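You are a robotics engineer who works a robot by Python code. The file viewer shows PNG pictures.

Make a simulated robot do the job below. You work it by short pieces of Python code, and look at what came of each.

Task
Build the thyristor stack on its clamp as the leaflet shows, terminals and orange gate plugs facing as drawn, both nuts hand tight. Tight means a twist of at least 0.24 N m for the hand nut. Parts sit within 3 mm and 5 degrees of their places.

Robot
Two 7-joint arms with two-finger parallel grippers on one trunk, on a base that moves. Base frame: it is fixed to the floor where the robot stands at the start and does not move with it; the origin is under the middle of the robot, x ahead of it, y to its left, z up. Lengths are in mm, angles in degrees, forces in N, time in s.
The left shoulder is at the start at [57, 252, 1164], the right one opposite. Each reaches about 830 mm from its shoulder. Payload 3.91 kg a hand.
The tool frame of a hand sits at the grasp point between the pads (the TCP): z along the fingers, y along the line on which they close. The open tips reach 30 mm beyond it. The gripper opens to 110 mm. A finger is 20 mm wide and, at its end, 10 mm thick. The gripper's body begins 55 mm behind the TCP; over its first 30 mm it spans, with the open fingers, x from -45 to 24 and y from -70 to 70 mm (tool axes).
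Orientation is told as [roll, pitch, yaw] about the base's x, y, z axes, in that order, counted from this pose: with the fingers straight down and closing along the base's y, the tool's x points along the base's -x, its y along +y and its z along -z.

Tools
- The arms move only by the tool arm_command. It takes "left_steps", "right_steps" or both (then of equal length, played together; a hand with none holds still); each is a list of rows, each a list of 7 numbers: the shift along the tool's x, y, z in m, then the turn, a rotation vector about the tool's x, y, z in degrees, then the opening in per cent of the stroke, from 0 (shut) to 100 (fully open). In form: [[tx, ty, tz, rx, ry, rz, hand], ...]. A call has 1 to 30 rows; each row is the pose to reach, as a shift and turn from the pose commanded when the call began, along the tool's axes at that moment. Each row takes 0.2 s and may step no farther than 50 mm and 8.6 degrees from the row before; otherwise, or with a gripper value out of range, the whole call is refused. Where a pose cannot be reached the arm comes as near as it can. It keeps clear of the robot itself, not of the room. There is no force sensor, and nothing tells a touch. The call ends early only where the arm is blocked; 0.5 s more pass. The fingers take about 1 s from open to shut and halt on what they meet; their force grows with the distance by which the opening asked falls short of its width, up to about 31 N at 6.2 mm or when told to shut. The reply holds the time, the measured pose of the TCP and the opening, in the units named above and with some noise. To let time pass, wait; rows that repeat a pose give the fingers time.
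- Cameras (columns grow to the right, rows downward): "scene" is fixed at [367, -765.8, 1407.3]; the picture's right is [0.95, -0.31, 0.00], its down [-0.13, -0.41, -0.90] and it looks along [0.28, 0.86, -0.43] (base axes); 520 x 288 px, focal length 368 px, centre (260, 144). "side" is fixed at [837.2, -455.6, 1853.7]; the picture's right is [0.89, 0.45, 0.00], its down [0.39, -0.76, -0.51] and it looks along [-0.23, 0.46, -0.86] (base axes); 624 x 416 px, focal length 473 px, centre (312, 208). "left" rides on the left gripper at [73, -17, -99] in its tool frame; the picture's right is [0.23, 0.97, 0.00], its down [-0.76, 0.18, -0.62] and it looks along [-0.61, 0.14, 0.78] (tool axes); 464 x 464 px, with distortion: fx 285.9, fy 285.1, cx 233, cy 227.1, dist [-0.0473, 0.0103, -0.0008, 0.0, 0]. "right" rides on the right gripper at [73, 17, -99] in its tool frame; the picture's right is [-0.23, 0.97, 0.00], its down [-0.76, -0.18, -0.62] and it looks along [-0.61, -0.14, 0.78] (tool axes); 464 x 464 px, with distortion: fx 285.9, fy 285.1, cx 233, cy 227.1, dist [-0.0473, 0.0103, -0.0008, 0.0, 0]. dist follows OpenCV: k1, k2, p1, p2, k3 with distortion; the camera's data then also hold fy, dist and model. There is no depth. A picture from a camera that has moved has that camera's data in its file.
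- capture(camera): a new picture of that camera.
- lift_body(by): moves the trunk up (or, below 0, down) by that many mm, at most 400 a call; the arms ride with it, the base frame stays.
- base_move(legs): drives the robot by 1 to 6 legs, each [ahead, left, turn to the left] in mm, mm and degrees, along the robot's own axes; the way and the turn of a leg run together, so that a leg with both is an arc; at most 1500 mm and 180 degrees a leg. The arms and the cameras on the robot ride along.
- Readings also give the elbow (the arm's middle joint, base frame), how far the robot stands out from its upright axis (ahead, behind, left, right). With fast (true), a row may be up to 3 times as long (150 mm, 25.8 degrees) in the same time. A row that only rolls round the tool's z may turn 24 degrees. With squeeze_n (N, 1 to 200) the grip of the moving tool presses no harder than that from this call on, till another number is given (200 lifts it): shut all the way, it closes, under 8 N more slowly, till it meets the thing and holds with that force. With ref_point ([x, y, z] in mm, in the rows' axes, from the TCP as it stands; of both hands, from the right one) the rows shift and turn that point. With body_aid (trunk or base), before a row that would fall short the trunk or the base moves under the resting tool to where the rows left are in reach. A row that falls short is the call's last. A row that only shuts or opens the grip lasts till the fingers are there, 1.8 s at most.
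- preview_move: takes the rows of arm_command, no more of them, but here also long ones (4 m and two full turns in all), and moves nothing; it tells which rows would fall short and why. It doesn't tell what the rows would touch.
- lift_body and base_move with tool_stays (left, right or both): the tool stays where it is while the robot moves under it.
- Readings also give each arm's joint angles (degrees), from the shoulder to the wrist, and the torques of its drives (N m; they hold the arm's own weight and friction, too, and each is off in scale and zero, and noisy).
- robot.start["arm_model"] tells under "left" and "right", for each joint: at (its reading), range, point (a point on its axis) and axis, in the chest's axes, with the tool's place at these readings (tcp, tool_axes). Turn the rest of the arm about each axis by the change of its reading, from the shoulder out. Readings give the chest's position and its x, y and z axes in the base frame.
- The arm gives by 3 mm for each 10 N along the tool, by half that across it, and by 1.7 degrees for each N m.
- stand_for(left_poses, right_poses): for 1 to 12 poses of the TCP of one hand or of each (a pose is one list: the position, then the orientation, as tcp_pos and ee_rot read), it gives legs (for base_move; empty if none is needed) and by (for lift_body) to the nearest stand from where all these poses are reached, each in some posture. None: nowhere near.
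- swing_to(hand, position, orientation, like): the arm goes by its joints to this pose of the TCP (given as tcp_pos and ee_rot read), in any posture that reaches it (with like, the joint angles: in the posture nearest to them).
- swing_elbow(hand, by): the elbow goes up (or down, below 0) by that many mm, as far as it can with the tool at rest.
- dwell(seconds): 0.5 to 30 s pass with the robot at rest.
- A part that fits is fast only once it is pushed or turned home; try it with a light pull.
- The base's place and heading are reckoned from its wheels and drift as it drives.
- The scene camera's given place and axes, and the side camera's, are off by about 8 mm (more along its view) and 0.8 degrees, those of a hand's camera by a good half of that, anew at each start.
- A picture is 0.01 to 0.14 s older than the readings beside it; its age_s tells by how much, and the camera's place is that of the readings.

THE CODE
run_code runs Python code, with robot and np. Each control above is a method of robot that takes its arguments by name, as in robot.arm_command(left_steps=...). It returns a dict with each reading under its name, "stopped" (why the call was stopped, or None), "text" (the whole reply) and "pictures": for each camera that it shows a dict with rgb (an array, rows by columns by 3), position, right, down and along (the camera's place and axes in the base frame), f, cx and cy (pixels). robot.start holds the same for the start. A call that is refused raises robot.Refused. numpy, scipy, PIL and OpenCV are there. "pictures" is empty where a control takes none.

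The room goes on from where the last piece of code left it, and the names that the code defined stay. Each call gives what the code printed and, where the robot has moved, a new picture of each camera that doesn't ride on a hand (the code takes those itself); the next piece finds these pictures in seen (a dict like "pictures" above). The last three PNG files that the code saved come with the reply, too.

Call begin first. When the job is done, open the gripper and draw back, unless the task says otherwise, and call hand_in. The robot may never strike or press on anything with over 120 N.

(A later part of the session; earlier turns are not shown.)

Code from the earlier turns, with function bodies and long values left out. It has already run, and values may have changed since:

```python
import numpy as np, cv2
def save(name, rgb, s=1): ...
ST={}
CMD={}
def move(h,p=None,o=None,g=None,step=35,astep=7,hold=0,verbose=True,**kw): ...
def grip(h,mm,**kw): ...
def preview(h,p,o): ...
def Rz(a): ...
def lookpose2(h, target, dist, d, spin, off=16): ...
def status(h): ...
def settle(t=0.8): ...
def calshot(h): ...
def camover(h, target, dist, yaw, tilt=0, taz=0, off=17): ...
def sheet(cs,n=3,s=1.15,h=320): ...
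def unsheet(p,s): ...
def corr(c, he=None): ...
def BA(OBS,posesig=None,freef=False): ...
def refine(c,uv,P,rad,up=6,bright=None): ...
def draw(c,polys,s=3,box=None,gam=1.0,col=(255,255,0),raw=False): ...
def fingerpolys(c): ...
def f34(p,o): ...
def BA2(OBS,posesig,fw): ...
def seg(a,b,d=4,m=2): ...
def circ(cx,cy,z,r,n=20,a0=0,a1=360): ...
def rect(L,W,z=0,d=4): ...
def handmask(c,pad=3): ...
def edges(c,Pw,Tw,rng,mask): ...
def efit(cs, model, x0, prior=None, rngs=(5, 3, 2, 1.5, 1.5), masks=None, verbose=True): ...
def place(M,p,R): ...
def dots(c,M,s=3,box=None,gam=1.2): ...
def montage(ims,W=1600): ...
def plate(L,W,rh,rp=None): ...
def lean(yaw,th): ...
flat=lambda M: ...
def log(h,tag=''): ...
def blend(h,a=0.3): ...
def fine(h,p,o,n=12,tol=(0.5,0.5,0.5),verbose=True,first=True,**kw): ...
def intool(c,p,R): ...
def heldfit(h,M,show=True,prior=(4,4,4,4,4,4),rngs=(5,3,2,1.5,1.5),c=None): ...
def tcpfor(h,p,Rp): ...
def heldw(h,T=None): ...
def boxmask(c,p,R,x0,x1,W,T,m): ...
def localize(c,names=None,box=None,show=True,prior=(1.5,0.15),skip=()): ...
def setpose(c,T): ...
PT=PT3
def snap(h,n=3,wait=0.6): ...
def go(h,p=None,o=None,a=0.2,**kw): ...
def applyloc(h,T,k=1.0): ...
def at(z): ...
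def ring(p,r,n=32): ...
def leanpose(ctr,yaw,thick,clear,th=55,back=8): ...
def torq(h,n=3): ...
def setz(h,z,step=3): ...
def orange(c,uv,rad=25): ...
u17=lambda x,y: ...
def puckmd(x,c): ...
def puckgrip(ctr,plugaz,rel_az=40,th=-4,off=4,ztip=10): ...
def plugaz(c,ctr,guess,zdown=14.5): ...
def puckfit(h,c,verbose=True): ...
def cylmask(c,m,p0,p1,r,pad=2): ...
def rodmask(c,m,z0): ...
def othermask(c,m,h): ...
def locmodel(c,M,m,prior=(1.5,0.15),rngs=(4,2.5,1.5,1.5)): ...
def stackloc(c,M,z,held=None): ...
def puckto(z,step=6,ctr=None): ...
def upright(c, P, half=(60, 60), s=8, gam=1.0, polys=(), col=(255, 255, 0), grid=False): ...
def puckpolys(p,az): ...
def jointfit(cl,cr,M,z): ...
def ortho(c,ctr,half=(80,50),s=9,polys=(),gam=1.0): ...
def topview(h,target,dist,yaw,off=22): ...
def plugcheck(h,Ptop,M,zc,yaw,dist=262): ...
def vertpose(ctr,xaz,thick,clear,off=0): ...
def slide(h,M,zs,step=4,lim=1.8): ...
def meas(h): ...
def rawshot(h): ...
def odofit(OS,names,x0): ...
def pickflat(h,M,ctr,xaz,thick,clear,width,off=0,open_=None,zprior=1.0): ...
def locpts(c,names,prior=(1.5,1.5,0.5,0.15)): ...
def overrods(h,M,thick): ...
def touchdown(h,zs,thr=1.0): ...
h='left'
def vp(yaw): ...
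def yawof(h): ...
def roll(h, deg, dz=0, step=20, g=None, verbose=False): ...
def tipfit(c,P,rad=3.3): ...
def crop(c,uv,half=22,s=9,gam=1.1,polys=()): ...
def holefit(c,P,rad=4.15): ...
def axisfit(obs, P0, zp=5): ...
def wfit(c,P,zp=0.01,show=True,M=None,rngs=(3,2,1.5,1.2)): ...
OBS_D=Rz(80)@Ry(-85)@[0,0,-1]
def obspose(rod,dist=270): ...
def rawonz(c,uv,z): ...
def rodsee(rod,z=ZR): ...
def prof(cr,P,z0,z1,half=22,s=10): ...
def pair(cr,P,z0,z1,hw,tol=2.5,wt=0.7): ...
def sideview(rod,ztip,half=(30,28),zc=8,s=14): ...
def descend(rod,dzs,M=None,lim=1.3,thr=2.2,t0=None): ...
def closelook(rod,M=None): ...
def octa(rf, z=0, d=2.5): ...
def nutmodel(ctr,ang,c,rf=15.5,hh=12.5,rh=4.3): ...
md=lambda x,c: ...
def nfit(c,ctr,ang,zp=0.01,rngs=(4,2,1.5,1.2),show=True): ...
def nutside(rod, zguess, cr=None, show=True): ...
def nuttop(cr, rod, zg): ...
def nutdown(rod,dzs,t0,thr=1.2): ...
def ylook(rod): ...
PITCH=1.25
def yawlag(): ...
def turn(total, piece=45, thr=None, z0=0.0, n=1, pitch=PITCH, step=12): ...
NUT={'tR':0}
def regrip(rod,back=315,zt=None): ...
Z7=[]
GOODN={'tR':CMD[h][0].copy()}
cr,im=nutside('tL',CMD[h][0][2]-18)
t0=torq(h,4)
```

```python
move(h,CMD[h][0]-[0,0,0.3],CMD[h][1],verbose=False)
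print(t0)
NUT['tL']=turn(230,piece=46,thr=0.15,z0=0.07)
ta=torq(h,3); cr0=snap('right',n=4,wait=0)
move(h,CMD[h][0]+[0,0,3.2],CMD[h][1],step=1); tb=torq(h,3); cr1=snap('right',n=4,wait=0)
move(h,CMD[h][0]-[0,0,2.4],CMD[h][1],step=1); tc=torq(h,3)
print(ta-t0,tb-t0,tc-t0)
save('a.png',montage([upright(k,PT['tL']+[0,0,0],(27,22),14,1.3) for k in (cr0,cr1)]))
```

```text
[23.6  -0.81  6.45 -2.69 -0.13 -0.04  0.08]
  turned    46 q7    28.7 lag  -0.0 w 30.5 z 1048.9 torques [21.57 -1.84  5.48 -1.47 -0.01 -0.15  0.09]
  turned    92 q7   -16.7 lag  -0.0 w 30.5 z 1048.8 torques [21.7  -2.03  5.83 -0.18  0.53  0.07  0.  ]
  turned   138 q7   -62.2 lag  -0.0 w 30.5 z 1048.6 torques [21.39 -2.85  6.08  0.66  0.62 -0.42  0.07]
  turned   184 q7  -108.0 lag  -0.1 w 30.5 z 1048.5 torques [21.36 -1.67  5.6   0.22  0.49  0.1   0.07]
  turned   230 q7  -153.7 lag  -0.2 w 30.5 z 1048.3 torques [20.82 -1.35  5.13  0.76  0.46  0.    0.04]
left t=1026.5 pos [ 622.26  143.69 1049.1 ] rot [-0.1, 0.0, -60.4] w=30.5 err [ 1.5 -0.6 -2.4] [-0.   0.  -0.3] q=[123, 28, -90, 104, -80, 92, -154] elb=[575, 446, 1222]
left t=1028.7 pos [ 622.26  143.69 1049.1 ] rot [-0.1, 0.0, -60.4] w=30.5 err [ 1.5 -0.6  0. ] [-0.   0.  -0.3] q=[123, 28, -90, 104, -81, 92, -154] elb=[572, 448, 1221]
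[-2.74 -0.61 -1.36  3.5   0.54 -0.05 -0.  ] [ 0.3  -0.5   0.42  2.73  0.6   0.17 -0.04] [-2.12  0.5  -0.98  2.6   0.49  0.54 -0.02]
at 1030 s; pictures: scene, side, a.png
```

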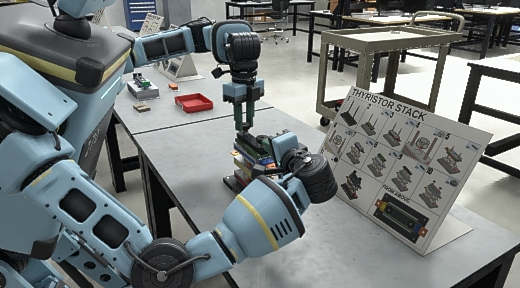

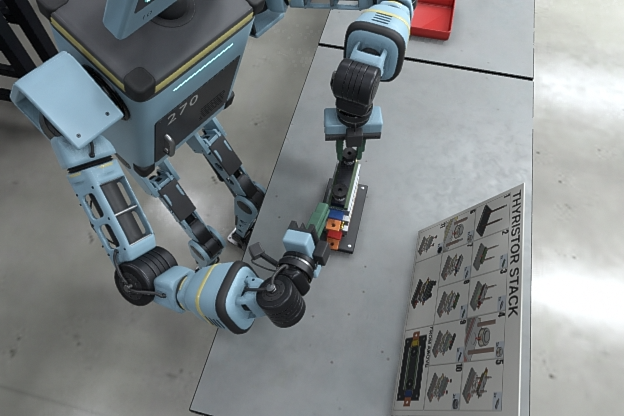

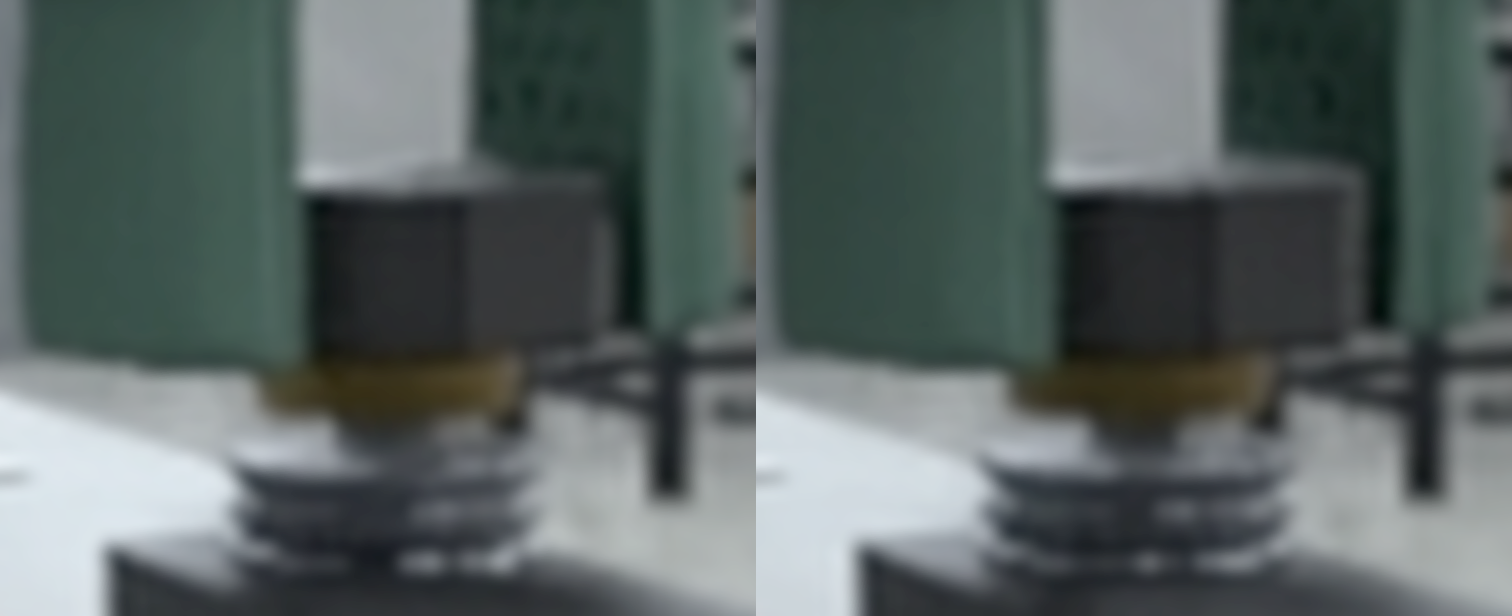

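```python
grip(h,42); move(h,CMD[h][0]+[0.7,-0.1,0.3],CMD[h][1],verbose=False)
ims=[]
for k in range(2):
    tz,im=regrip('tL'); Z7.append(tz[6])
    d=turn(315,piece=45,thr=0.11,z0=0.075,n=2); NUT['tL']+=d
    cr,im2=nutside('tL',CMD[h][0][2]-17); ims+=[im,im2]
    if d<315: break
save('a.png',montage(ims)); print(NUT,Z7)
```

```text
left t=1031.0 pos [ 622.05  144.99 1048.  ] rot [-0.1, 0.0, -60.4] w=41.6 err [ 1.3  0.7 -1.1] [-0.   0.  -0.3] q=[123, 29, -90, 104, -81, 92, -154] elb=[574, 447, 1222]
left t=1031.8 pos [ 622.15  145.09 1048.2 ] rot [-0.1, 0.0, -60.4] w=41.6 err [ 0.7  0.9 -1.2] [-0.   0.  -0.3] q=[123, 29, -90, 104, -81, 92, -154] elb=[574, 447, 1222]
nut [ 621.33  144.71 1032.5  -105.17] in tool [ 0.45 -0.28 16.9 ] flat off -0.2 w 41.6
left t=1037.9 pos [ 620.95  145.08 1049.3 ] rot [0.0, 0.0, -105.4] w=33.8 err [-0.5  0.9 -0.1] [-0.  -0.  -0.3] q=[142, 24, -115, 104, -66, 73, 156] elb=[548, 434, 1317]
left t=1038.7 pos [ 620.95  145.08 1049.3 ] rot [0.0, 0.0, -105.4] w=30.6 err [-0.5  0.9 -0.1] [-0.  -0.  -0.3] q=[142, 24, -115, 104, -66, 73, 156] elb=[548, 434, 1317]
  free [23.32 -0.29  5.61 -3.57 -0.12  0.02  0.07] gripped [-0.05 -0.34  0.25 -0.13  0.07 -0.02 -0.02]
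  turned    45 q7   112.8 lag  -0.0 w 30.6 z 1049.2 torques [23.62 -0.55  6.05 -2.98 -0.08 -0.    0.12]
  turned    90 q7    68.9 lag  -0.0 w 30.6 z 1049.1 torques [23.68 -0.76  6.03 -2.48 -0.08 -0.02  0.07]
  turned   135 q7    24.6 lag  -0.1 w 30.6 z 1048.9 torques [24.14 -0.26  6.45 -2.13 -0.17  0.05  0.08]
  turned   180 q7   -19.6 lag  -0.2 w 30.6 z 1048.8 torques [22.36 -1.4   5.86 -0.39  0.36  0.12  0.06]
  turned   225 q7   -64.0 lag  -0.0 w 30.6 z 1048.6 torques [24.1  -0.9   6.48 -1.43 -0.06 -0.03  0.09]
  turned   270 q7  -108.7 lag   0.1 w 30.6 z 1048.5 torques [24.64 -0.74  6.58 -1.27 -0.08 -0.04  0.12]
  turned   315 q7  -153.6 lag  -0.1 w 30.6 z 1048.3 torques [24.25 -0.76  6.36 -0.64 -0.06 -0.03  0.11]
observer: octagon [ 2.95 15.85  4.37 40.88] boss [ 2.7   8.4  21.68 27.02] rod [-1.05  4.25 18.69  1.8 ]
left t=1055.3 pos [ 621.96  143.09 1048.  ] rot [0.0, 0.0, -60.2] w=41.7 err [ 0.5 -1.1 -0.3] [ 0.  -0.  -0.1] q=[121, 28, -90, 104, -82, 92, -154] elb=[574, 445, 1224]
nut [ 621.69  144.13 1031.41 -104.74] in tool [-0.02  0.21 16.9 ] flat off 0.2 w 41.7
left t=1061.4 pos [ 620.45  144.38 1047.1 ] rot [-0.2, -0.1, -105.2] w=33.5 err [-1.   0.2 -1.2] [-0.1  0.2 -0.1] q=[141, 25, -115, 104, -67, 73, 156] elb=[549, 432, 1316]
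left t=1062.2 pos [ 620.75  144.28 1047.1 ] rot [-0.1, -0.1, -105.2] w=30.7 err [-0.7  0.1 -1.2] [-0.1  0.1 -0.1] q=[141, 25, -115, 104, -67, 73, 156] elb=[549, 432, 1316]
  free [23.2  -0.48  5.97 -3.47 -0.08 -0.    0.08] gripped [-0.32 -0.02  0.04  0.84  0.24  0.13 -0.  ]
  turned    45 q7   112.7 lag  -0.3 w 30.7 z 1048.1 torques [23.04 -0.96  5.54 -1.76  0.39  0.28  0.01]
  turned    90 q7    68.7 lag  -0.2 w 30.7 z 1048.0 torques [23.72 -1.08  6.38 -2.43 -0.05  0.04  0.11]
  turned   135 q7    24.7 lag  -0.2 w 30.7 z 1047.8 torques [24.06 -0.5   6.52 -2.2  -0.14 -0.07  0.1 ]
  turned   180 q7   -19.8 lag  -0.2 w 30.7 z 1047.7 torques [23.64 -0.8   6.66 -1.82 -0.11 -0.05  0.14]
  turned   225 q7   -64.2 lag  -0.3 w 30.7 z 1047.5 torques [23.3  -0.55  6.4  -0.72  0.42  0.26  0.06]
  turned   270 q7  -108.9 lag  -0.2 w 30.7 z 1047.4 torques [24.46 -1.03  6.76 -1.08 -0.1  -0.06  0.08]
  turned   315 q7  -153.4 lag   0.1 w 30.7 z 1047.2 torques [24.38 -0.58  6.51 -0.8  -0.   -0.05  0.11]
observer: octagon [ 2.75 15.85  3.79 46.52] boss [ 2.7   8.4  28.43 54.85] rod [-1.05  4.25 28.48  2.1 ]
{'tR': 880, 'tL': 860} [np.float64(0.09000000000000001), np.float64(0.07666666666666666), np.float64(0.07), np.float64(0.08)]
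at 1078 s; pictures: scene, side, a.png
```

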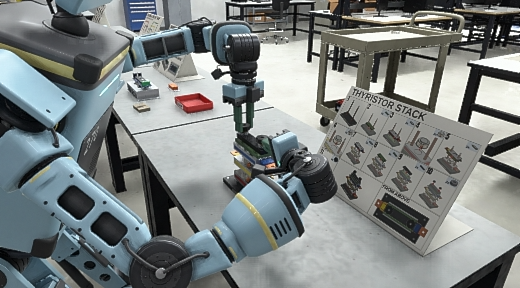

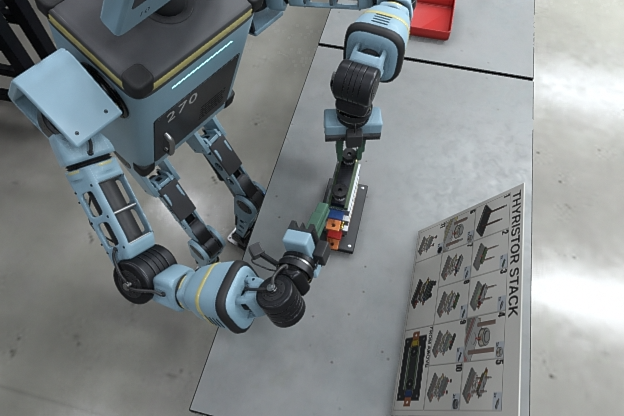

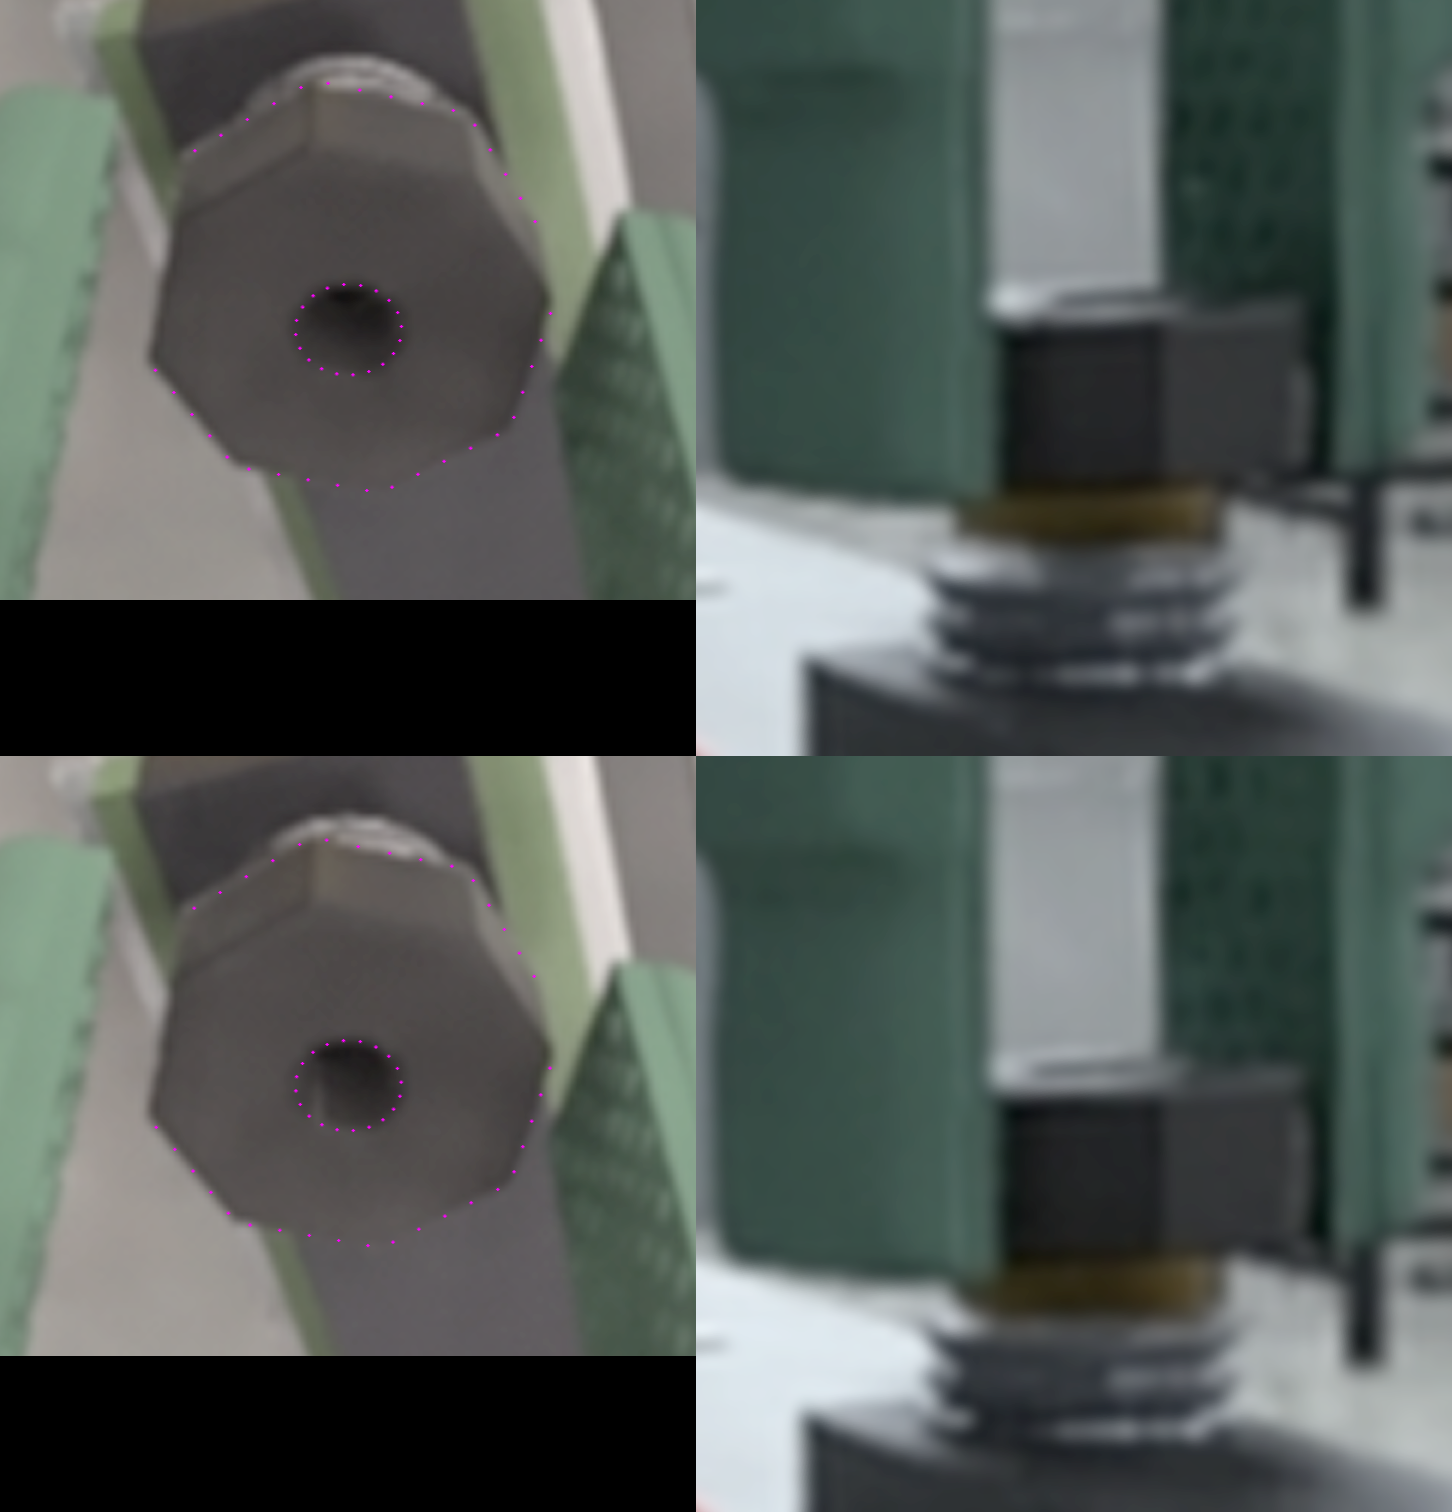

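```python
Z0=0.08
def snug(rod,maxdeg,piece,thr,n=2,quiet=False):
    done=0; log=[]
    while done<maxdeg-1e-6 and ST['left_joint angles'][6]-piece>-166:
        roll(h,-piece,dz=-PITCH*piece/360,step=min(piece,6)); done+=piece; NUT[rod]+=piece
        t=torq(h,n); tq=Z0-t[6]
        if tq>thr*0.8: tq=(tq*n+(Z0-torq(h,4)[6])*4)/(n+4)
        print(f"  {rod} at {NUT[rod]:5.0f} q7 {ST['left_joint angles'][6]:7.1f} lag {yawlag():5.1f} w {ST['left_grip_width']} twist {tq:5.2f} others {np.round(t[:6],1)}")
        if tq>thr: print('  reached'); return True
    return False
tz,im=regrip('tL'); Z7.append(tz[6])
ok=snug('tL',310,10,0.08)
cr,im2=nutside('tL',CMD[h][0][2]-17); save('a.png',montage([im,im2]))
```

```text
left t=1079.2 pos [ 620.65  145.08 1046.5 ] rot [-0.1, -0.1, -60.0] w=41.7 err [-0.8  0.9 -0.7] [-0.1 -0.   0.1] q=[121, 28, -90, 104, -82, 92, -153] elb=[572, 446, 1224]
nut [ 622.45  143.44 1030.31 -103.04] in tool [-0.49  1.13 16.9 ] flat off 1.9 w 41.7
  flats realigned by 1.916756390662954
left t=1086.0 pos [ 620.56  142.98 1046.8 ] rot [0.1, 0.0, -103.3] w=33.6 err [-0.9 -1.2 -0.4] [-0.1 -0.1 -0.1] q=[142, 25, -114, 104, -67, 73, 158] elb=[548, 434, 1313]
left t=1086.8 pos [ 621.05  144.19 1046.4 ] rot [0.2, 0.0, -103.3] w=30.6 err [-0.4 -0.  -0.8] [-0.1 -0.2 -0.1] q=[142, 25, -114, 104, -67, 73, 158] elb=[548, 434, 1313]
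  free [23.24 -0.27  5.83 -3.54 -0.12  0.    0.07] gripped [-0.29 -0.62 -0.1   0.87  0.4   0.06  0.02]
  tL at   870 q7   148.7 lag  -0.1 w 30.6 twist -0.01 others [23.2 -1.   6.  -3.3 -0.1  0. ]
  tL at   880 q7   139.1 lag  -0.0 w 30.6 twist  0.00 others [23.4 -0.6  5.9 -2.9 -0.1 -0. ]
  tL at   890 q7   129.7 lag   0.2 w 30.6 twist -0.01 others [26.6  0.4  7.3 -5.3 -0.6 -0.1]
  tL at   900 q7   119.9 lag   0.1 w 30.6 twist  0.03 others [27.2  0.1  8.  -5.7 -0.7 -0.3]
  tL at   910 q7   109.9 lag  -0.2 w 30.6 twist  0.00 others [27.4  0.2  7.6 -4.5 -0.3  0. ]
  tL at   920 q7   100.3 lag  -0.0 w 30.6 twist -0.01 others [27.2 -0.3  7.7 -4.2 -0.4 -0. ]
  tL at   930 q7    90.5 lag  -0.1 w 30.6 twist  0.03 others [27.5  0.   7.9 -4.  -0.3 -0. ]
  tL at   940 q7    80.7 lag  -0.1 w 30.6 twist  0.00 others [27.3  0.   8.1 -4.  -0.3  0. ]
  tL at   950 q7    71.0 lag  -0.2 w 30.6 twist  0.04 others [27.7  0.1  8.  -3.7 -0.4 -0. ]
  tL at   960 q7    61.5 lag   0.1 w 30.6 twist -0.00 others [27.8  0.1  7.9 -3.3 -0.4  0. ]
  tL at   970 q7    51.4 lag   0.2 w 30.6 twist -0.04 others [27.5 -0.   8.2 -3.3 -0.3 -0. ]
  tL at   980 q7    41.5 lag   0.3 w 30.6 twist  0.05 others [27.5  0.9  7.9 -3.4 -0.6  0.4]
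  tL at   990 q7    31.4 lag  -0.1 w 30.6 twist  0.04 others [28.  -0.3  8.5 -3.1 -0.4 -0.1]
  tL at  1000 q7    21.5 lag  -0.1 w 30.6 twist -0.02 others [27.7 -0.2  8.1 -2.6 -0.3 -0. ]
  tL at  1010 q7    11.9 lag   0.1 w 30.6 twist -0.03 others [28.7  0.   8.5 -3.2 -0.9 -0.4]
  tL at  1020 q7     1.8 lag   0.1 w 30.6 twist -0.01 others [25.9 -0.6  7.4 -2.2 -0.2 -0.1]
  tL at  1030 q7    -8.1 lag  -0.1 w 30.6 twist  0.01 others [26.   0.2  7.5 -2.2 -0.2  0.1]
  tL at  1040 q7   -17.9 lag  -0.2 w 30.6 twist  0.01 others [28.  -0.1  8.3 -2.3 -0.4 -0.1]
  tL at  1050 q7   -27.9 lag  -0.1 w 30.6 twist  0.06 others [26.3 -0.7  7.5 -1.8 -0.3 -0.1]
  tL at  1060 q7   -37.9 lag  -0.2 w 30.6 twist  0.02 others [27.8  0.2  8.3 -3.1 -0.7 -0.1]
  tL at  1070 q7   -47.8 lag  -0.1 w 30.6 twist  0.02 others [27.7  0.3  8.2 -3.  -0.7 -0.1]
  tL at  1080 q7   -57.9 lag  -0.2 w 30.6 twist  0.00 others [28.   1.   8.  -3.  -0.9  0.2]
  tL at  1090 q7   -67.5 lag   0.1 w 30.6 twist  0.06 others [27.6  0.3  8.3 -2.9 -0.8 -0.3]
  tL at  1100 q7   -77.3 lag   0.1 w 30.6 twist  0.01 others [27.7 -0.9  8.7 -2.4 -0.5 -0.6]
  tL at  1110 q7   -87.2 lag   0.1 w 30.6 twist  0.04 others [27.8 -1.2  8.6 -2.2 -0.6 -0.6]
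  tL at  1120 q7   -97.1 lag   0.2 w 30.6 twist  0.01 others [28.6 -1.1  9.2 -2.6 -0.5 -0.5]
  tL at  1130 q7  -107.0 lag   0.2 w 30.6 twist  0.05 others [28.8 -1.3  9.1 -2.  -0.5 -0.6]
  tL at  1140 q7  -117.4 lag  -0.1 w 30.6 twist  0.03 others [29.   0.2  9.1 -2.4 -0.8 -0.2]
  tL at  1150 q7  -127.4 lag  -0.1 w 30.6 twist  0.03 others [28.2 -0.3  8.1 -2.2 -0.8 -0.3]
  tL at  1160 q7  -137.1 lag   0.1 w 30.6 twist  0.01 others [28.  -0.3  8.6 -1.6 -0.4 -0. ]
  tL at  1170 q7  -147.2 lag  -0.0 w 30.6 twist  0.03 others [29.6  0.1  9.3 -2.  -0.4  0. ]
observer: octagon [ 2.9  14.9   1.48 42.58] boss [ 2.25  8.85  8.43 50.07] rod [ 0.75  4.25 39.56  2.44]
at 1147 s; pictures: scene, side, a.png
```

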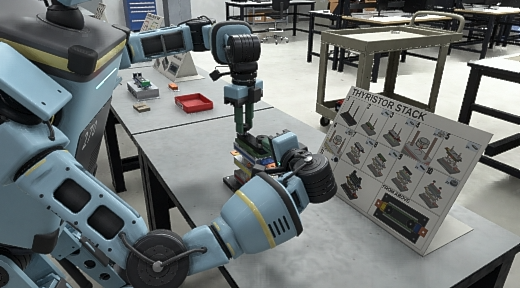

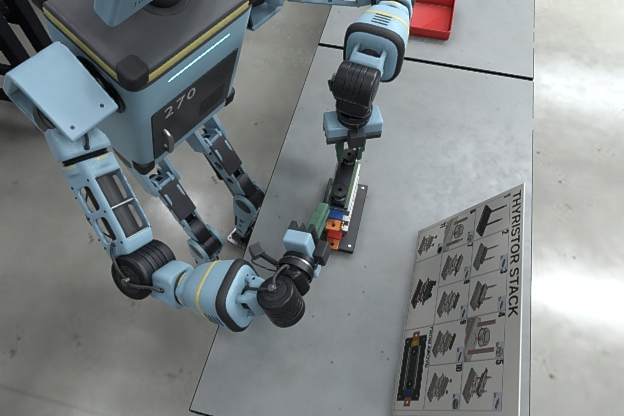

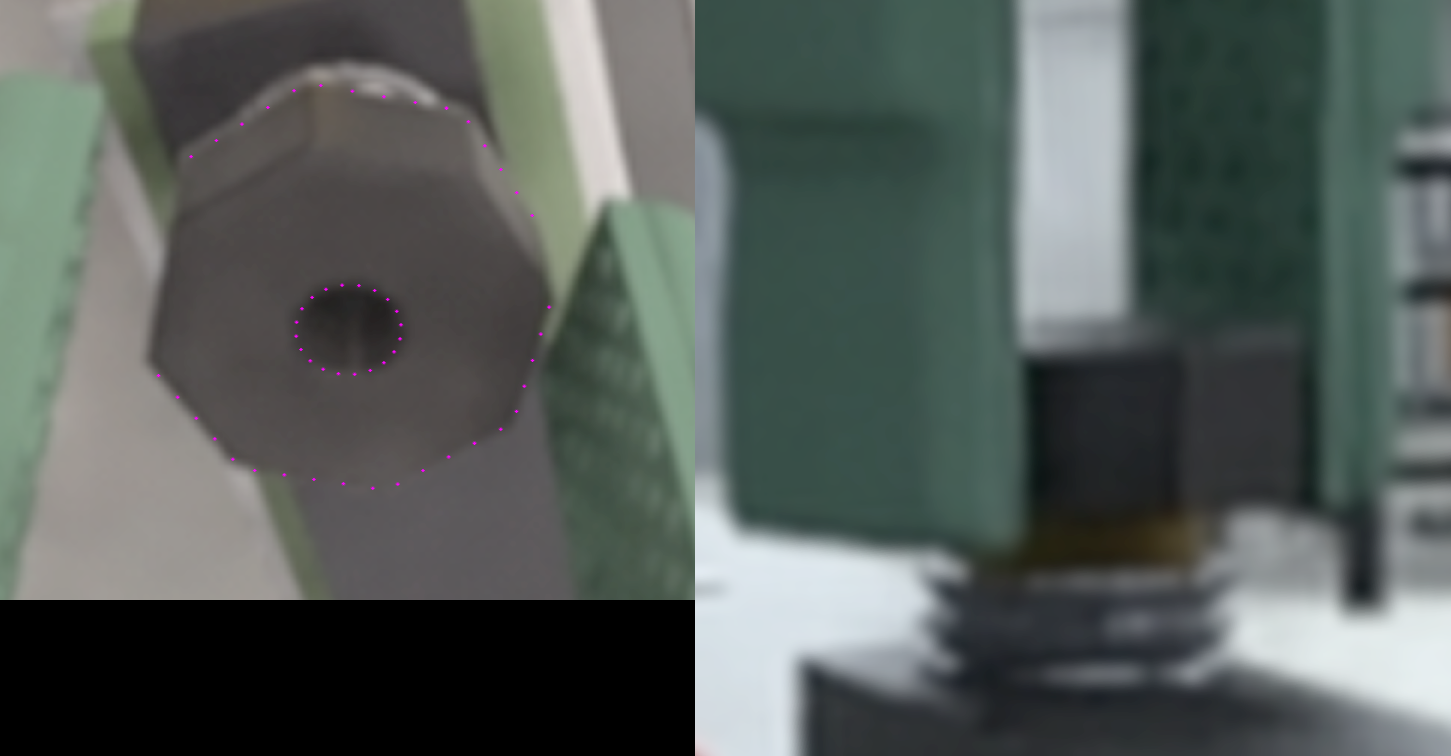

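```python
GOODN['tL']=CMD[h][0].copy()
grip(h,42); print(torq(h,2), ST['chest position'])
c=snap(h,wait=0); x,tn,ra,im=nfit(c,CMD[h][0]-[0,0,16.9],yawof(h)); nfit(c,x[:3],x[3],5)
NANG={'tL':x[3]}
move(h,CMD[h][0]+[0,0,40],CMD[h][1],step=8)
def obspose(rod,dist=270,spin=98): return lookpose2('right',np.r_[PT[rod][:2]+[1,0.5],1024],dist,OBS_D,spin,off=16)
p,R=obspose('tR',270); print(p); preview('right',p,R)
```

```text
left t=1148.6 pos [ 620.75  144.58 1046.1 ] rot [-0.1, 0.2, -53.3] w=41.4 err [-0.7  0.4 -0. ] [ 0.1  0.2 -0.1] q=[118, 28, -91, 103, -83, 91, -147] elb=[572, 445, 1228]
[24.73 -0.34  6.46 -0.67 -0.1   0.01  0.04] [178.6, 130.9, 1196.2]
nut [ 621.18  144.06 1029.24  -53.91] in tool [ 0.08 -0.33 16.9 ] flat off -0.9 w 41.4
nut [ 619.89  145.04 1031.39  -54.66] in tool [ 1.64 -0.76 14.75] flat off -1.6 w 41.4
left t=1151.0 pos [ 622.85  146.39 1086.9 ] rot [-0.1, 0.1, -53.3] w=41.4 err [1.4 2.2 0.8] [ 0.   0.1 -0.1] q=[122, 28, -88, 102, -79, 95, -148] elb=[565, 444, 1244]
[ 660.16 -108.76 1031.35]
every row is in reach
at 1151 s; pictures: scene, side
```

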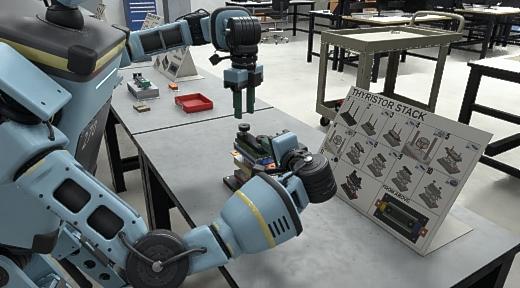

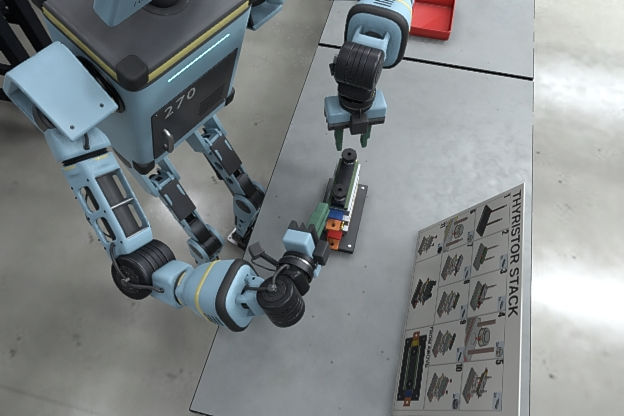

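```python
go('right',p+[0,0,8],R,a=0.3,step=15)
def tonut(rod,ctr,ang,q7want=135):
    # open hand from above to the nut, flats lined up, wrist wound back
    y=yawof(h); want=y+(q7want-ST['left_joint angles'][6]); d=(ang-want+22.5)%45-22.5
    roll(h,want+d-y,step=22)
    move(h,np.r_[ctr[:2],1086],CMD[h][1],step=20); blend(h,0.2)
    move(h,np.r_[ctr[:2],1066],CMD[h][1],step=6)
    c=snap(h); x,tn,ra,im=nfit(c,ctr,ang,rngs=(6,4,2,1.5,1.2))
    assert np.linalg.norm(tn[:2])<4.5
    move(h,np.r_[x[:2],1054],Rz(ra*0.7)@CMD[h][1],step=4)
    c=snap(h); x,tn,ra,im=nfit(c,x[:3],x[3]); assert np.linalg.norm(tn[:2])<2.5
    move(h,np.r_[CMD[h][0][:2]+0.7*(x[:2]-CMD[h][0][:2]),x[2]+16.5],Rz(ra*0.5)@CMD[h][1],step=3)
    c=snap(h); x,tn,ra,im=nfit(c,x[:3],x[3]); nfit(c,x[:3],x[3],5)
    cr,im2=nutside(rod,x[2]); save('a.png',montage([im,im2])); return x
x=tonut('tR',np.r_[GOODN['tR'][:2]+[1.8,0],1029.0],9.9)
```

```text
right t=1152.7 pos [ 658.65 -108.54 1039.  ] rot [87.5, -4.5, 5.5] w=3.4 err [-1.5  0.2 -0.3] [ 0.2 -0.3 -0.4] q=[69, 23, -25, 64, -56, 96, -171] elb=[371, -283, 999]
left t=1157.6 pos [ 642.54   50.03 1085.6 ] rot [0.1, 0.2, -125.4] w=41.4 err [-1.   0.2 -0.4] [ 0.1 -0.2 -0.2] q=[139, 8, -113, 82, -60, 77, 131] elb=[544, 336, 1327]
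left t=1158.7 pos [ 642.94   51.23 1065.9 ] rot [0.1, 0.2, -125.4] w=41.4 err [-0.6  1.4 -0.1] [ 0.1 -0.2 -0.1] q=[137, 8, -114, 83, -61, 75, 132] elb=[552, 336, 1321]
nut [ 642.63   50.65 1029.      9.75] in tool [ 0.09 -1.21 37.  ] flat off -0.1 w 41.4
left t=1160.6 pos [ 641.94   50.93 1054.7 ] rot [0.1, 0.2, -125.4] w=41.4 err [-0.7  0.3  0.7] [ 0.1 -0.2 -0.1] q=[136, 8, -114, 84, -62, 74, 132] elb=[552, 335, 1314]
nut [ 643.65   51.39 1029.      9.64] in tool [ 1.18  0.41 25.  ] flat off -0.1 w 41.4
left t=1162.2 pos [ 643.14   51.53 1045.7 ] rot [0.2, 0.2, -125.4] w=41.4 err [-0.2  0.4  0.2] [-0.  -0.3  0. ] q=[136, 8, -115, 84, -63, 73, 133] elb=[557, 335, 1310]
nut [ 643.58   50.32 1029.      9.5 ] in tool [-0.57  0.68 16.5 ] flat off -0.2 w 41.4
nut [ 644.28   52.   1031.32    9.43] in tool [ 1.2   0.28 14.18] flat off -0.3 w 41.4
observer: octagon [-0.1  16.4  25.7  27.78] boss [  0.3    9.3  112.04  59.97] rod [-3.    3.5   0.66  6.09]
at 1163 s; pictures: scene, side, a.png
```

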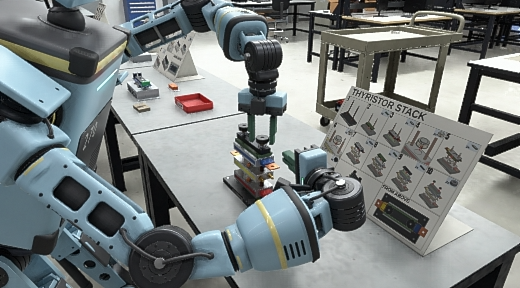

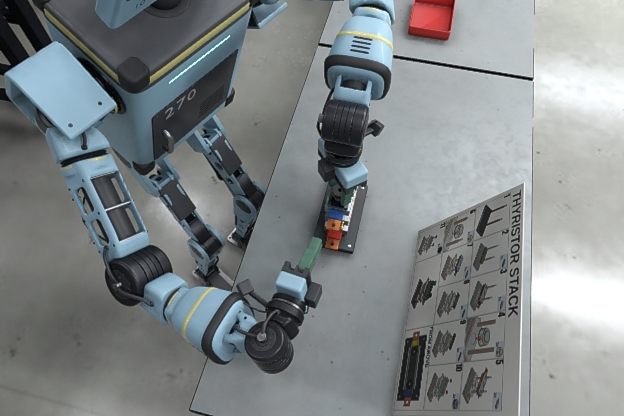

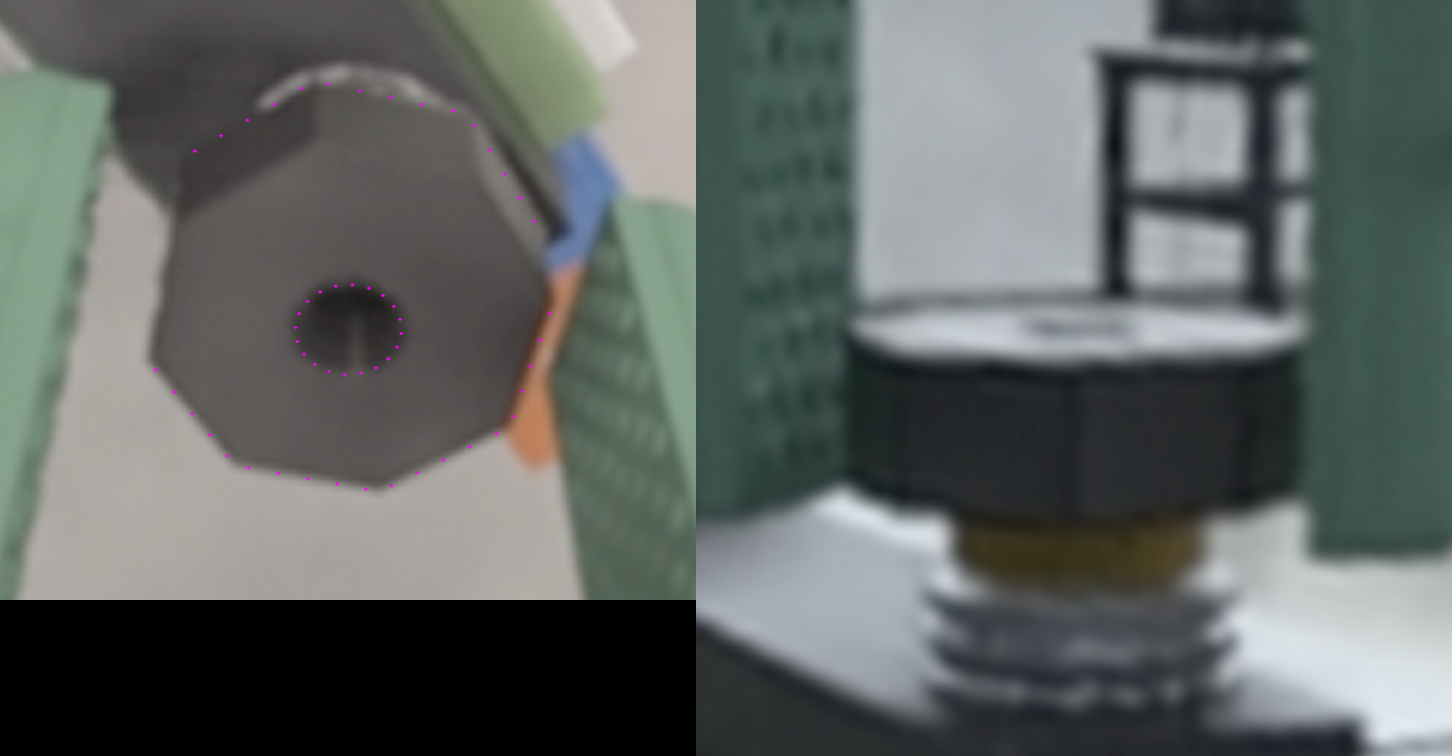

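```python
move(h,CMD[h][0]+0.8*CMD[h][1][:,1],CMD[h][1],verbose=False)
tz=torq(h,4); Z7.append(tz[6]); grip(h,34); grip(h,0); print(tz,torq(h,2)-tz)
ok=snug('tR',180,30,0.08)
if not ok: ok=snug('tR',110,10,0.08)
cr,im2=nutside('tR',CMD[h][0][2]-17); save('a.png',im2)
```

```text
left t=1166.0 pos [ 643.54   51.43 1045.1 ] rot [0.2, 0.2, -125.4] w=33.5 err [-0.5  0.7 -0.4] [-0.  -0.3  0. ] q=[136, 8, -115, 84, -63, 73, 133] elb=[554, 333, 1309]
left t=1166.8 pos [ 643.44   51.53 1045.1 ] rot [0.1, 0.2, -125.4] w=30.6 err [-0.6  0.8 -0.4] [ 0.1 -0.2  0. ] q=[136, 8, -115, 84, -63, 73, 133] elb=[554, 333, 1309]
[25.5   1.89  5.54 -4.34 -0.11 -0.01  0.09] [ 0.02  0.14  0.2   0.12 -0.04 -0.02  0.  ]
  tR at   910 q7   103.7 lag   0.2 w 30.6 twist  0.00 others [27.8  2.5  6.3 -4.6 -0.2  0. ]
  tR at   940 q7    74.5 lag  -0.2 w 30.6 twist  0.01 others [28.4  3.   6.1 -4.6 -0.4  0.4]
  tR at   970 q7    45.3 lag  -0.2 w 30.6 twist  0.02 others [28.8  2.7  7.1 -5.  -0.8 -0.3]
  tR at  1000 q7    15.5 lag  -0.3 w 30.6 twist  0.03 others [29.8  3.1  7.  -3.8 -0.5  0.4]
  tR at  1030 q7   -13.7 lag  -0.2 w 30.6 twist  0.01 others [28.6  3.3  7.  -3.2 -0.5  0.4]
  tR at  1060 q7   -43.3 lag  -0.2 w 30.6 twist  0.06 others [30.5  3.6  7.5 -4.2 -1.   0.2]
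  tR at  1070 q7   -53.1 lag  -0.1 w 30.6 twist  0.03 others [30.4  3.8  7.6 -4.2 -0.9  0.2]
  tR at  1080 q7   -63.2 lag  -0.4 w 30.6 twist  0.01 others [30.3  3.3  7.6 -4.  -0.9  0.1]
  tR at  1090 q7   -73.1 lag  -0.4 w 30.6 twist  0.02 others [29.1  3.4  6.8 -3.4 -0.9  0.2]
  tR at  1100 q7   -82.7 lag   0.0 w 30.6 twist  0.00 others [29.6  1.9  7.5 -3.1 -0.8 -0.2]
  tR at  1110 q7   -92.8 lag   0.0 w 30.6 twist  0.02 others [29.3  1.9  7.4 -3.5 -0.9 -0.2]
  tR at  1120 q7  -102.6 lag   0.0 w 30.6 twist  0.03 others [29.1  1.4  7.5 -3.1 -0.8 -0.3]
  tR at  1130 q7  -112.5 lag  -0.1 w 30.6 twist  0.01 others [29.3  1.6  7.6 -3.  -0.7 -0.3]
  tR at  1140 q7  -122.4 lag   0.0 w 30.6 twist  0.04 others [29.3  1.5  7.4 -2.7 -0.8 -0.2]
  tR at  1150 q7  -132.4 lag  -0.1 w 30.6 twist  0.04 others [29.6  1.3  7.7 -3.  -0.8 -0.3]
  tR at  1160 q7  -142.5 lag  -0.2 w 30.6 twist  0.01 others [31.   1.8  8.  -3.8 -1.2 -0.5]
  tR at  1170 q7  -152.7 lag  -0.3 w 30.6 twist  0.01 others [30.7  2.2  8.1 -3.7 -1.2 -0.4]
observer: octagon [ 2.95 14.95  3.67 38.59] boss [ 1.5   8.4   5.4  62.71] rod [ 0.15  4.25 44.3   0.9 ]
at 1201 s; pictures: scene, side, a.png
```

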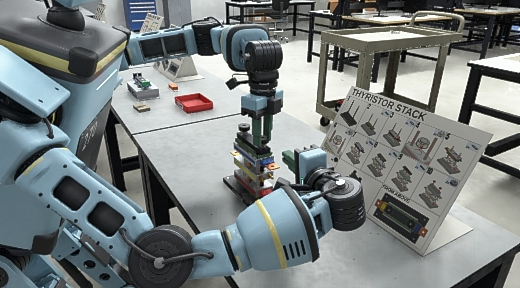

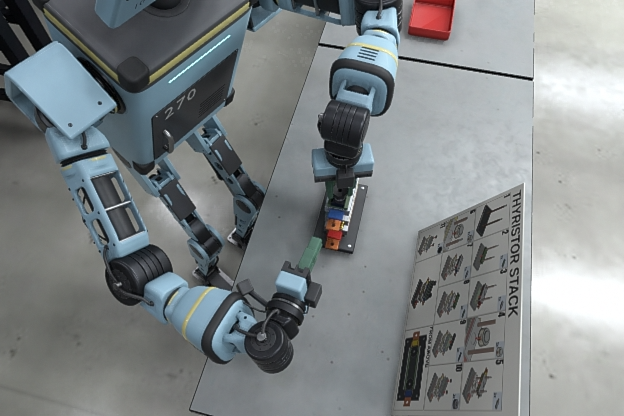

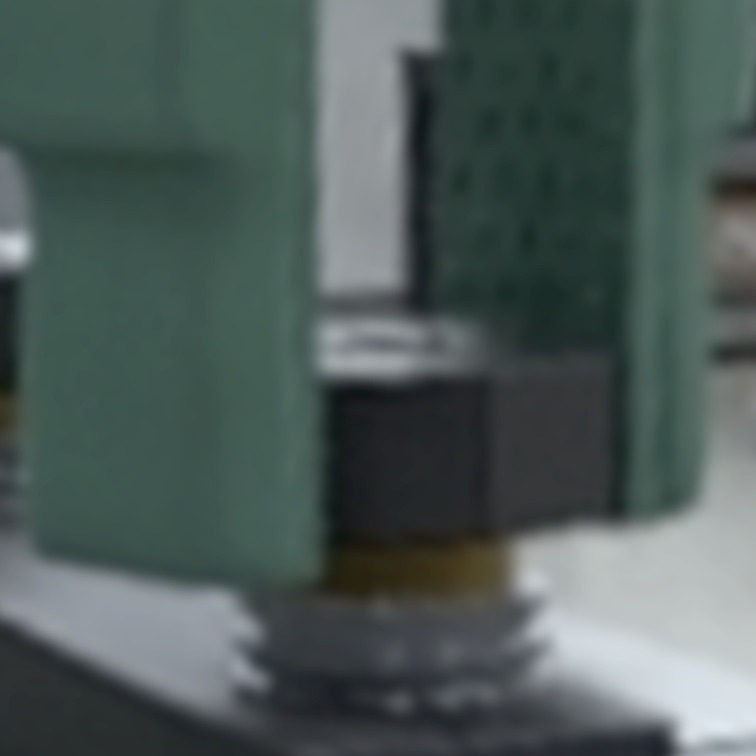

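```python
def snug(rod,maxdeg,piece,thr,n=2,j1=None):
    done=0
    while done<maxdeg-1e-6 and ST['left_joint angles'][6]-piece>-166:
        extra=0
        if j1 is not None:
            e=ST['left_joint torques'][0]-j1; extra=-0.4 if e>2 else (0.3 if e<-2.5 else 0)
        roll(h,-piece,dz=-PITCH*piece/360+extra,step=min(piece,6)); done+=piece; NUT[rod]+=piece
        t=torq(h,n); tq=Z0-t[6]
        if tq>thr*0.8: tq=(tq*n+(Z0-torq(h,4)[6])*4)/(n+4)
        LOG.append((rod,NUT[rod],tq))
        print(f"  {rod} at {NUT[rod]:5.0f} q7 {ST['left_joint angles'][6]:7.1f} lag {yawlag():5.1f} w {ST['left_grip_width']} twist {tq:5.2f} z {CMD[h][0][2]:.1f} others {np.round(t[:6],1)}")
        if tq>thr: print('  reached'); return True
    return False
LOG=[]
tz,im=regrip('tR',270); Z7.append(tz[6])
ok=snug('tR',90,5,0.10,j1=tz[0])
cr,im2=nutside('tR',CMD[h][0][2]-17); save('a.png',montage([im,im2]))
```

```text
left t=1202.6 pos [ 645.14   50.23 1045.5 ] rot [0.0, 0.2, -55.4] w=41.9 err [ 1.1 -0.5  1. ] [0.1 0.1 0. ] q=[120, 12, -93, 84, -81, 90, -153] elb=[576, 348, 1236]
nut [ 643.14   50.79 1027.59 -145.87] in tool [-0.68 -0.56 16.9 ] flat off -0.6 w 41.9
left t=1208.4 pos [ 645.04   51.03 1045.8 ] rot [0.0, -0.1, -145.3] w=33.6 err [1.  0.3 1.3] [-0.1  0.1  0.1] q=[134, 9, -112, 84, -65, 75, 113] elb=[558, 339, 1301]
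left t=1209.2 pos [ 644.84   51.33 1045.8 ] rot [0.0, -0.1, -145.3] w=30.7 err [0.8 0.6 1.3] [-0.1  0.1  0.1] q=[134, 9, -112, 84, -65, 75, 113] elb=[558, 339, 1301]
  free [25.72  1.48  5.59 -3.72 -0.12  0.    0.08] gripped [ 0.21  0.53  0.34 -0.57 -0.1  -0.21  0.04]
  tR at  1175 q7   108.5 lag  -0.1 w 30.7 twist  0.05 z 1044.5 others [25.8  0.2  6.6 -3.6  0.1 -0.5]
  tR at  1180 q7   103.9 lag   0.1 w 30.7 twist -0.01 z 1044.5 others [25.9  1.4  5.7 -3.6 -0.1  0. ]
  tR at  1185 q7    98.8 lag  -0.2 w 30.7 twist  0.04 z 1044.4 others [26.5  2.4  6.  -5.  -0.5 -0.3]
  tR at  1190 q7    94.2 lag   0.1 w 30.7 twist  0.03 z 1044.4 others [27.9  2.6  6.6 -5.3 -0.5 -0.3]
  tR at  1195 q7    89.2 lag  -0.2 w 30.7 twist -0.03 z 1044.0 others [26.4  1.7  5.9 -3.3 -0.1  0.1]
  tR at  1200 q7    84.6 lag   0.1 w 30.7 twist  0.03 z 1044.0 others [25.9  1.4  5.9 -3.4 -0.   0. ]
  tR at  1205 q7    79.3 lag  -0.1 w 30.7 twist  0.05 z 1044.0 others [25.5  1.5  5.8 -3.4 -0.1 -0. ]
  tR at  1210 q7    74.8 lag   0.2 w 30.7 twist  0.04 z 1044.0 others [25.6  0.7  6.1 -2.   0.3  0.3]
  tR at  1215 q7    69.7 lag   0.0 w 30.7 twist  0.01 z 1043.9 others [25.8  1.1  5.9 -1.8  0.3  0.3]
  tR at  1220 q7    64.9 lag   0.1 w 30.7 twist  0.03 z 1043.9 others [25.9  1.3  6.2 -2.7 -0.1 -0. ]
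  tR at  1225 q7    60.2 lag   0.2 w 30.7 twist  0.03 z 1043.9 others [26.2  1.1  5.9 -2.8 -0.1 -0. ]
  tR at  1230 q7    55.1 lag  -0.1 w 30.7 twist -0.02 z 1043.9 others [26.   0.9  5.9 -3.  -0.2  0. ]
  tR at  1235 q7    50.5 lag   0.2 w 30.7 twist  0.01 z 1043.9 others [26.1  1.   6.2 -2.8 -0.2 -0. ]
  tR at  1240 q7    45.5 lag   0.0 w 30.7 twist  0.04 z 1043.8 others [26.2  1.3  6.1 -2.6 -0.2 -0. ]
  tR at  1245 q7    40.7 lag   0.2 w 30.7 twist  0.03 z 1043.8 others [25.9  2.4  5.7 -2.7 -0.2  0.5]
  tR at  1250 q7    35.4 lag  -0.3 w 30.7 twist  0.02 z 1043.8 others [26.   2.9  5.4 -2.6 -0.3  0.6]
  tR at  1255 q7    30.6 lag  -0.2 w 30.7 twist  0.06 z 1043.8 others [26.3  2.9  5.6 -2.9 -0.4  0.6]
  tR at  1260 q7    26.0 lag   0.0 w 30.7 twist  0.03 z 1043.8 others [27.5  3.   6.4 -3.  -0.4  0.6]
observer: octagon [ 2.95 15.45  1.48 49.01] boss [ 0.5   8.9   8.47 85.83] rod [ 0.55  3.95 53.07  2.08]
at 1238 s; pictures: scene, side, a.png
```

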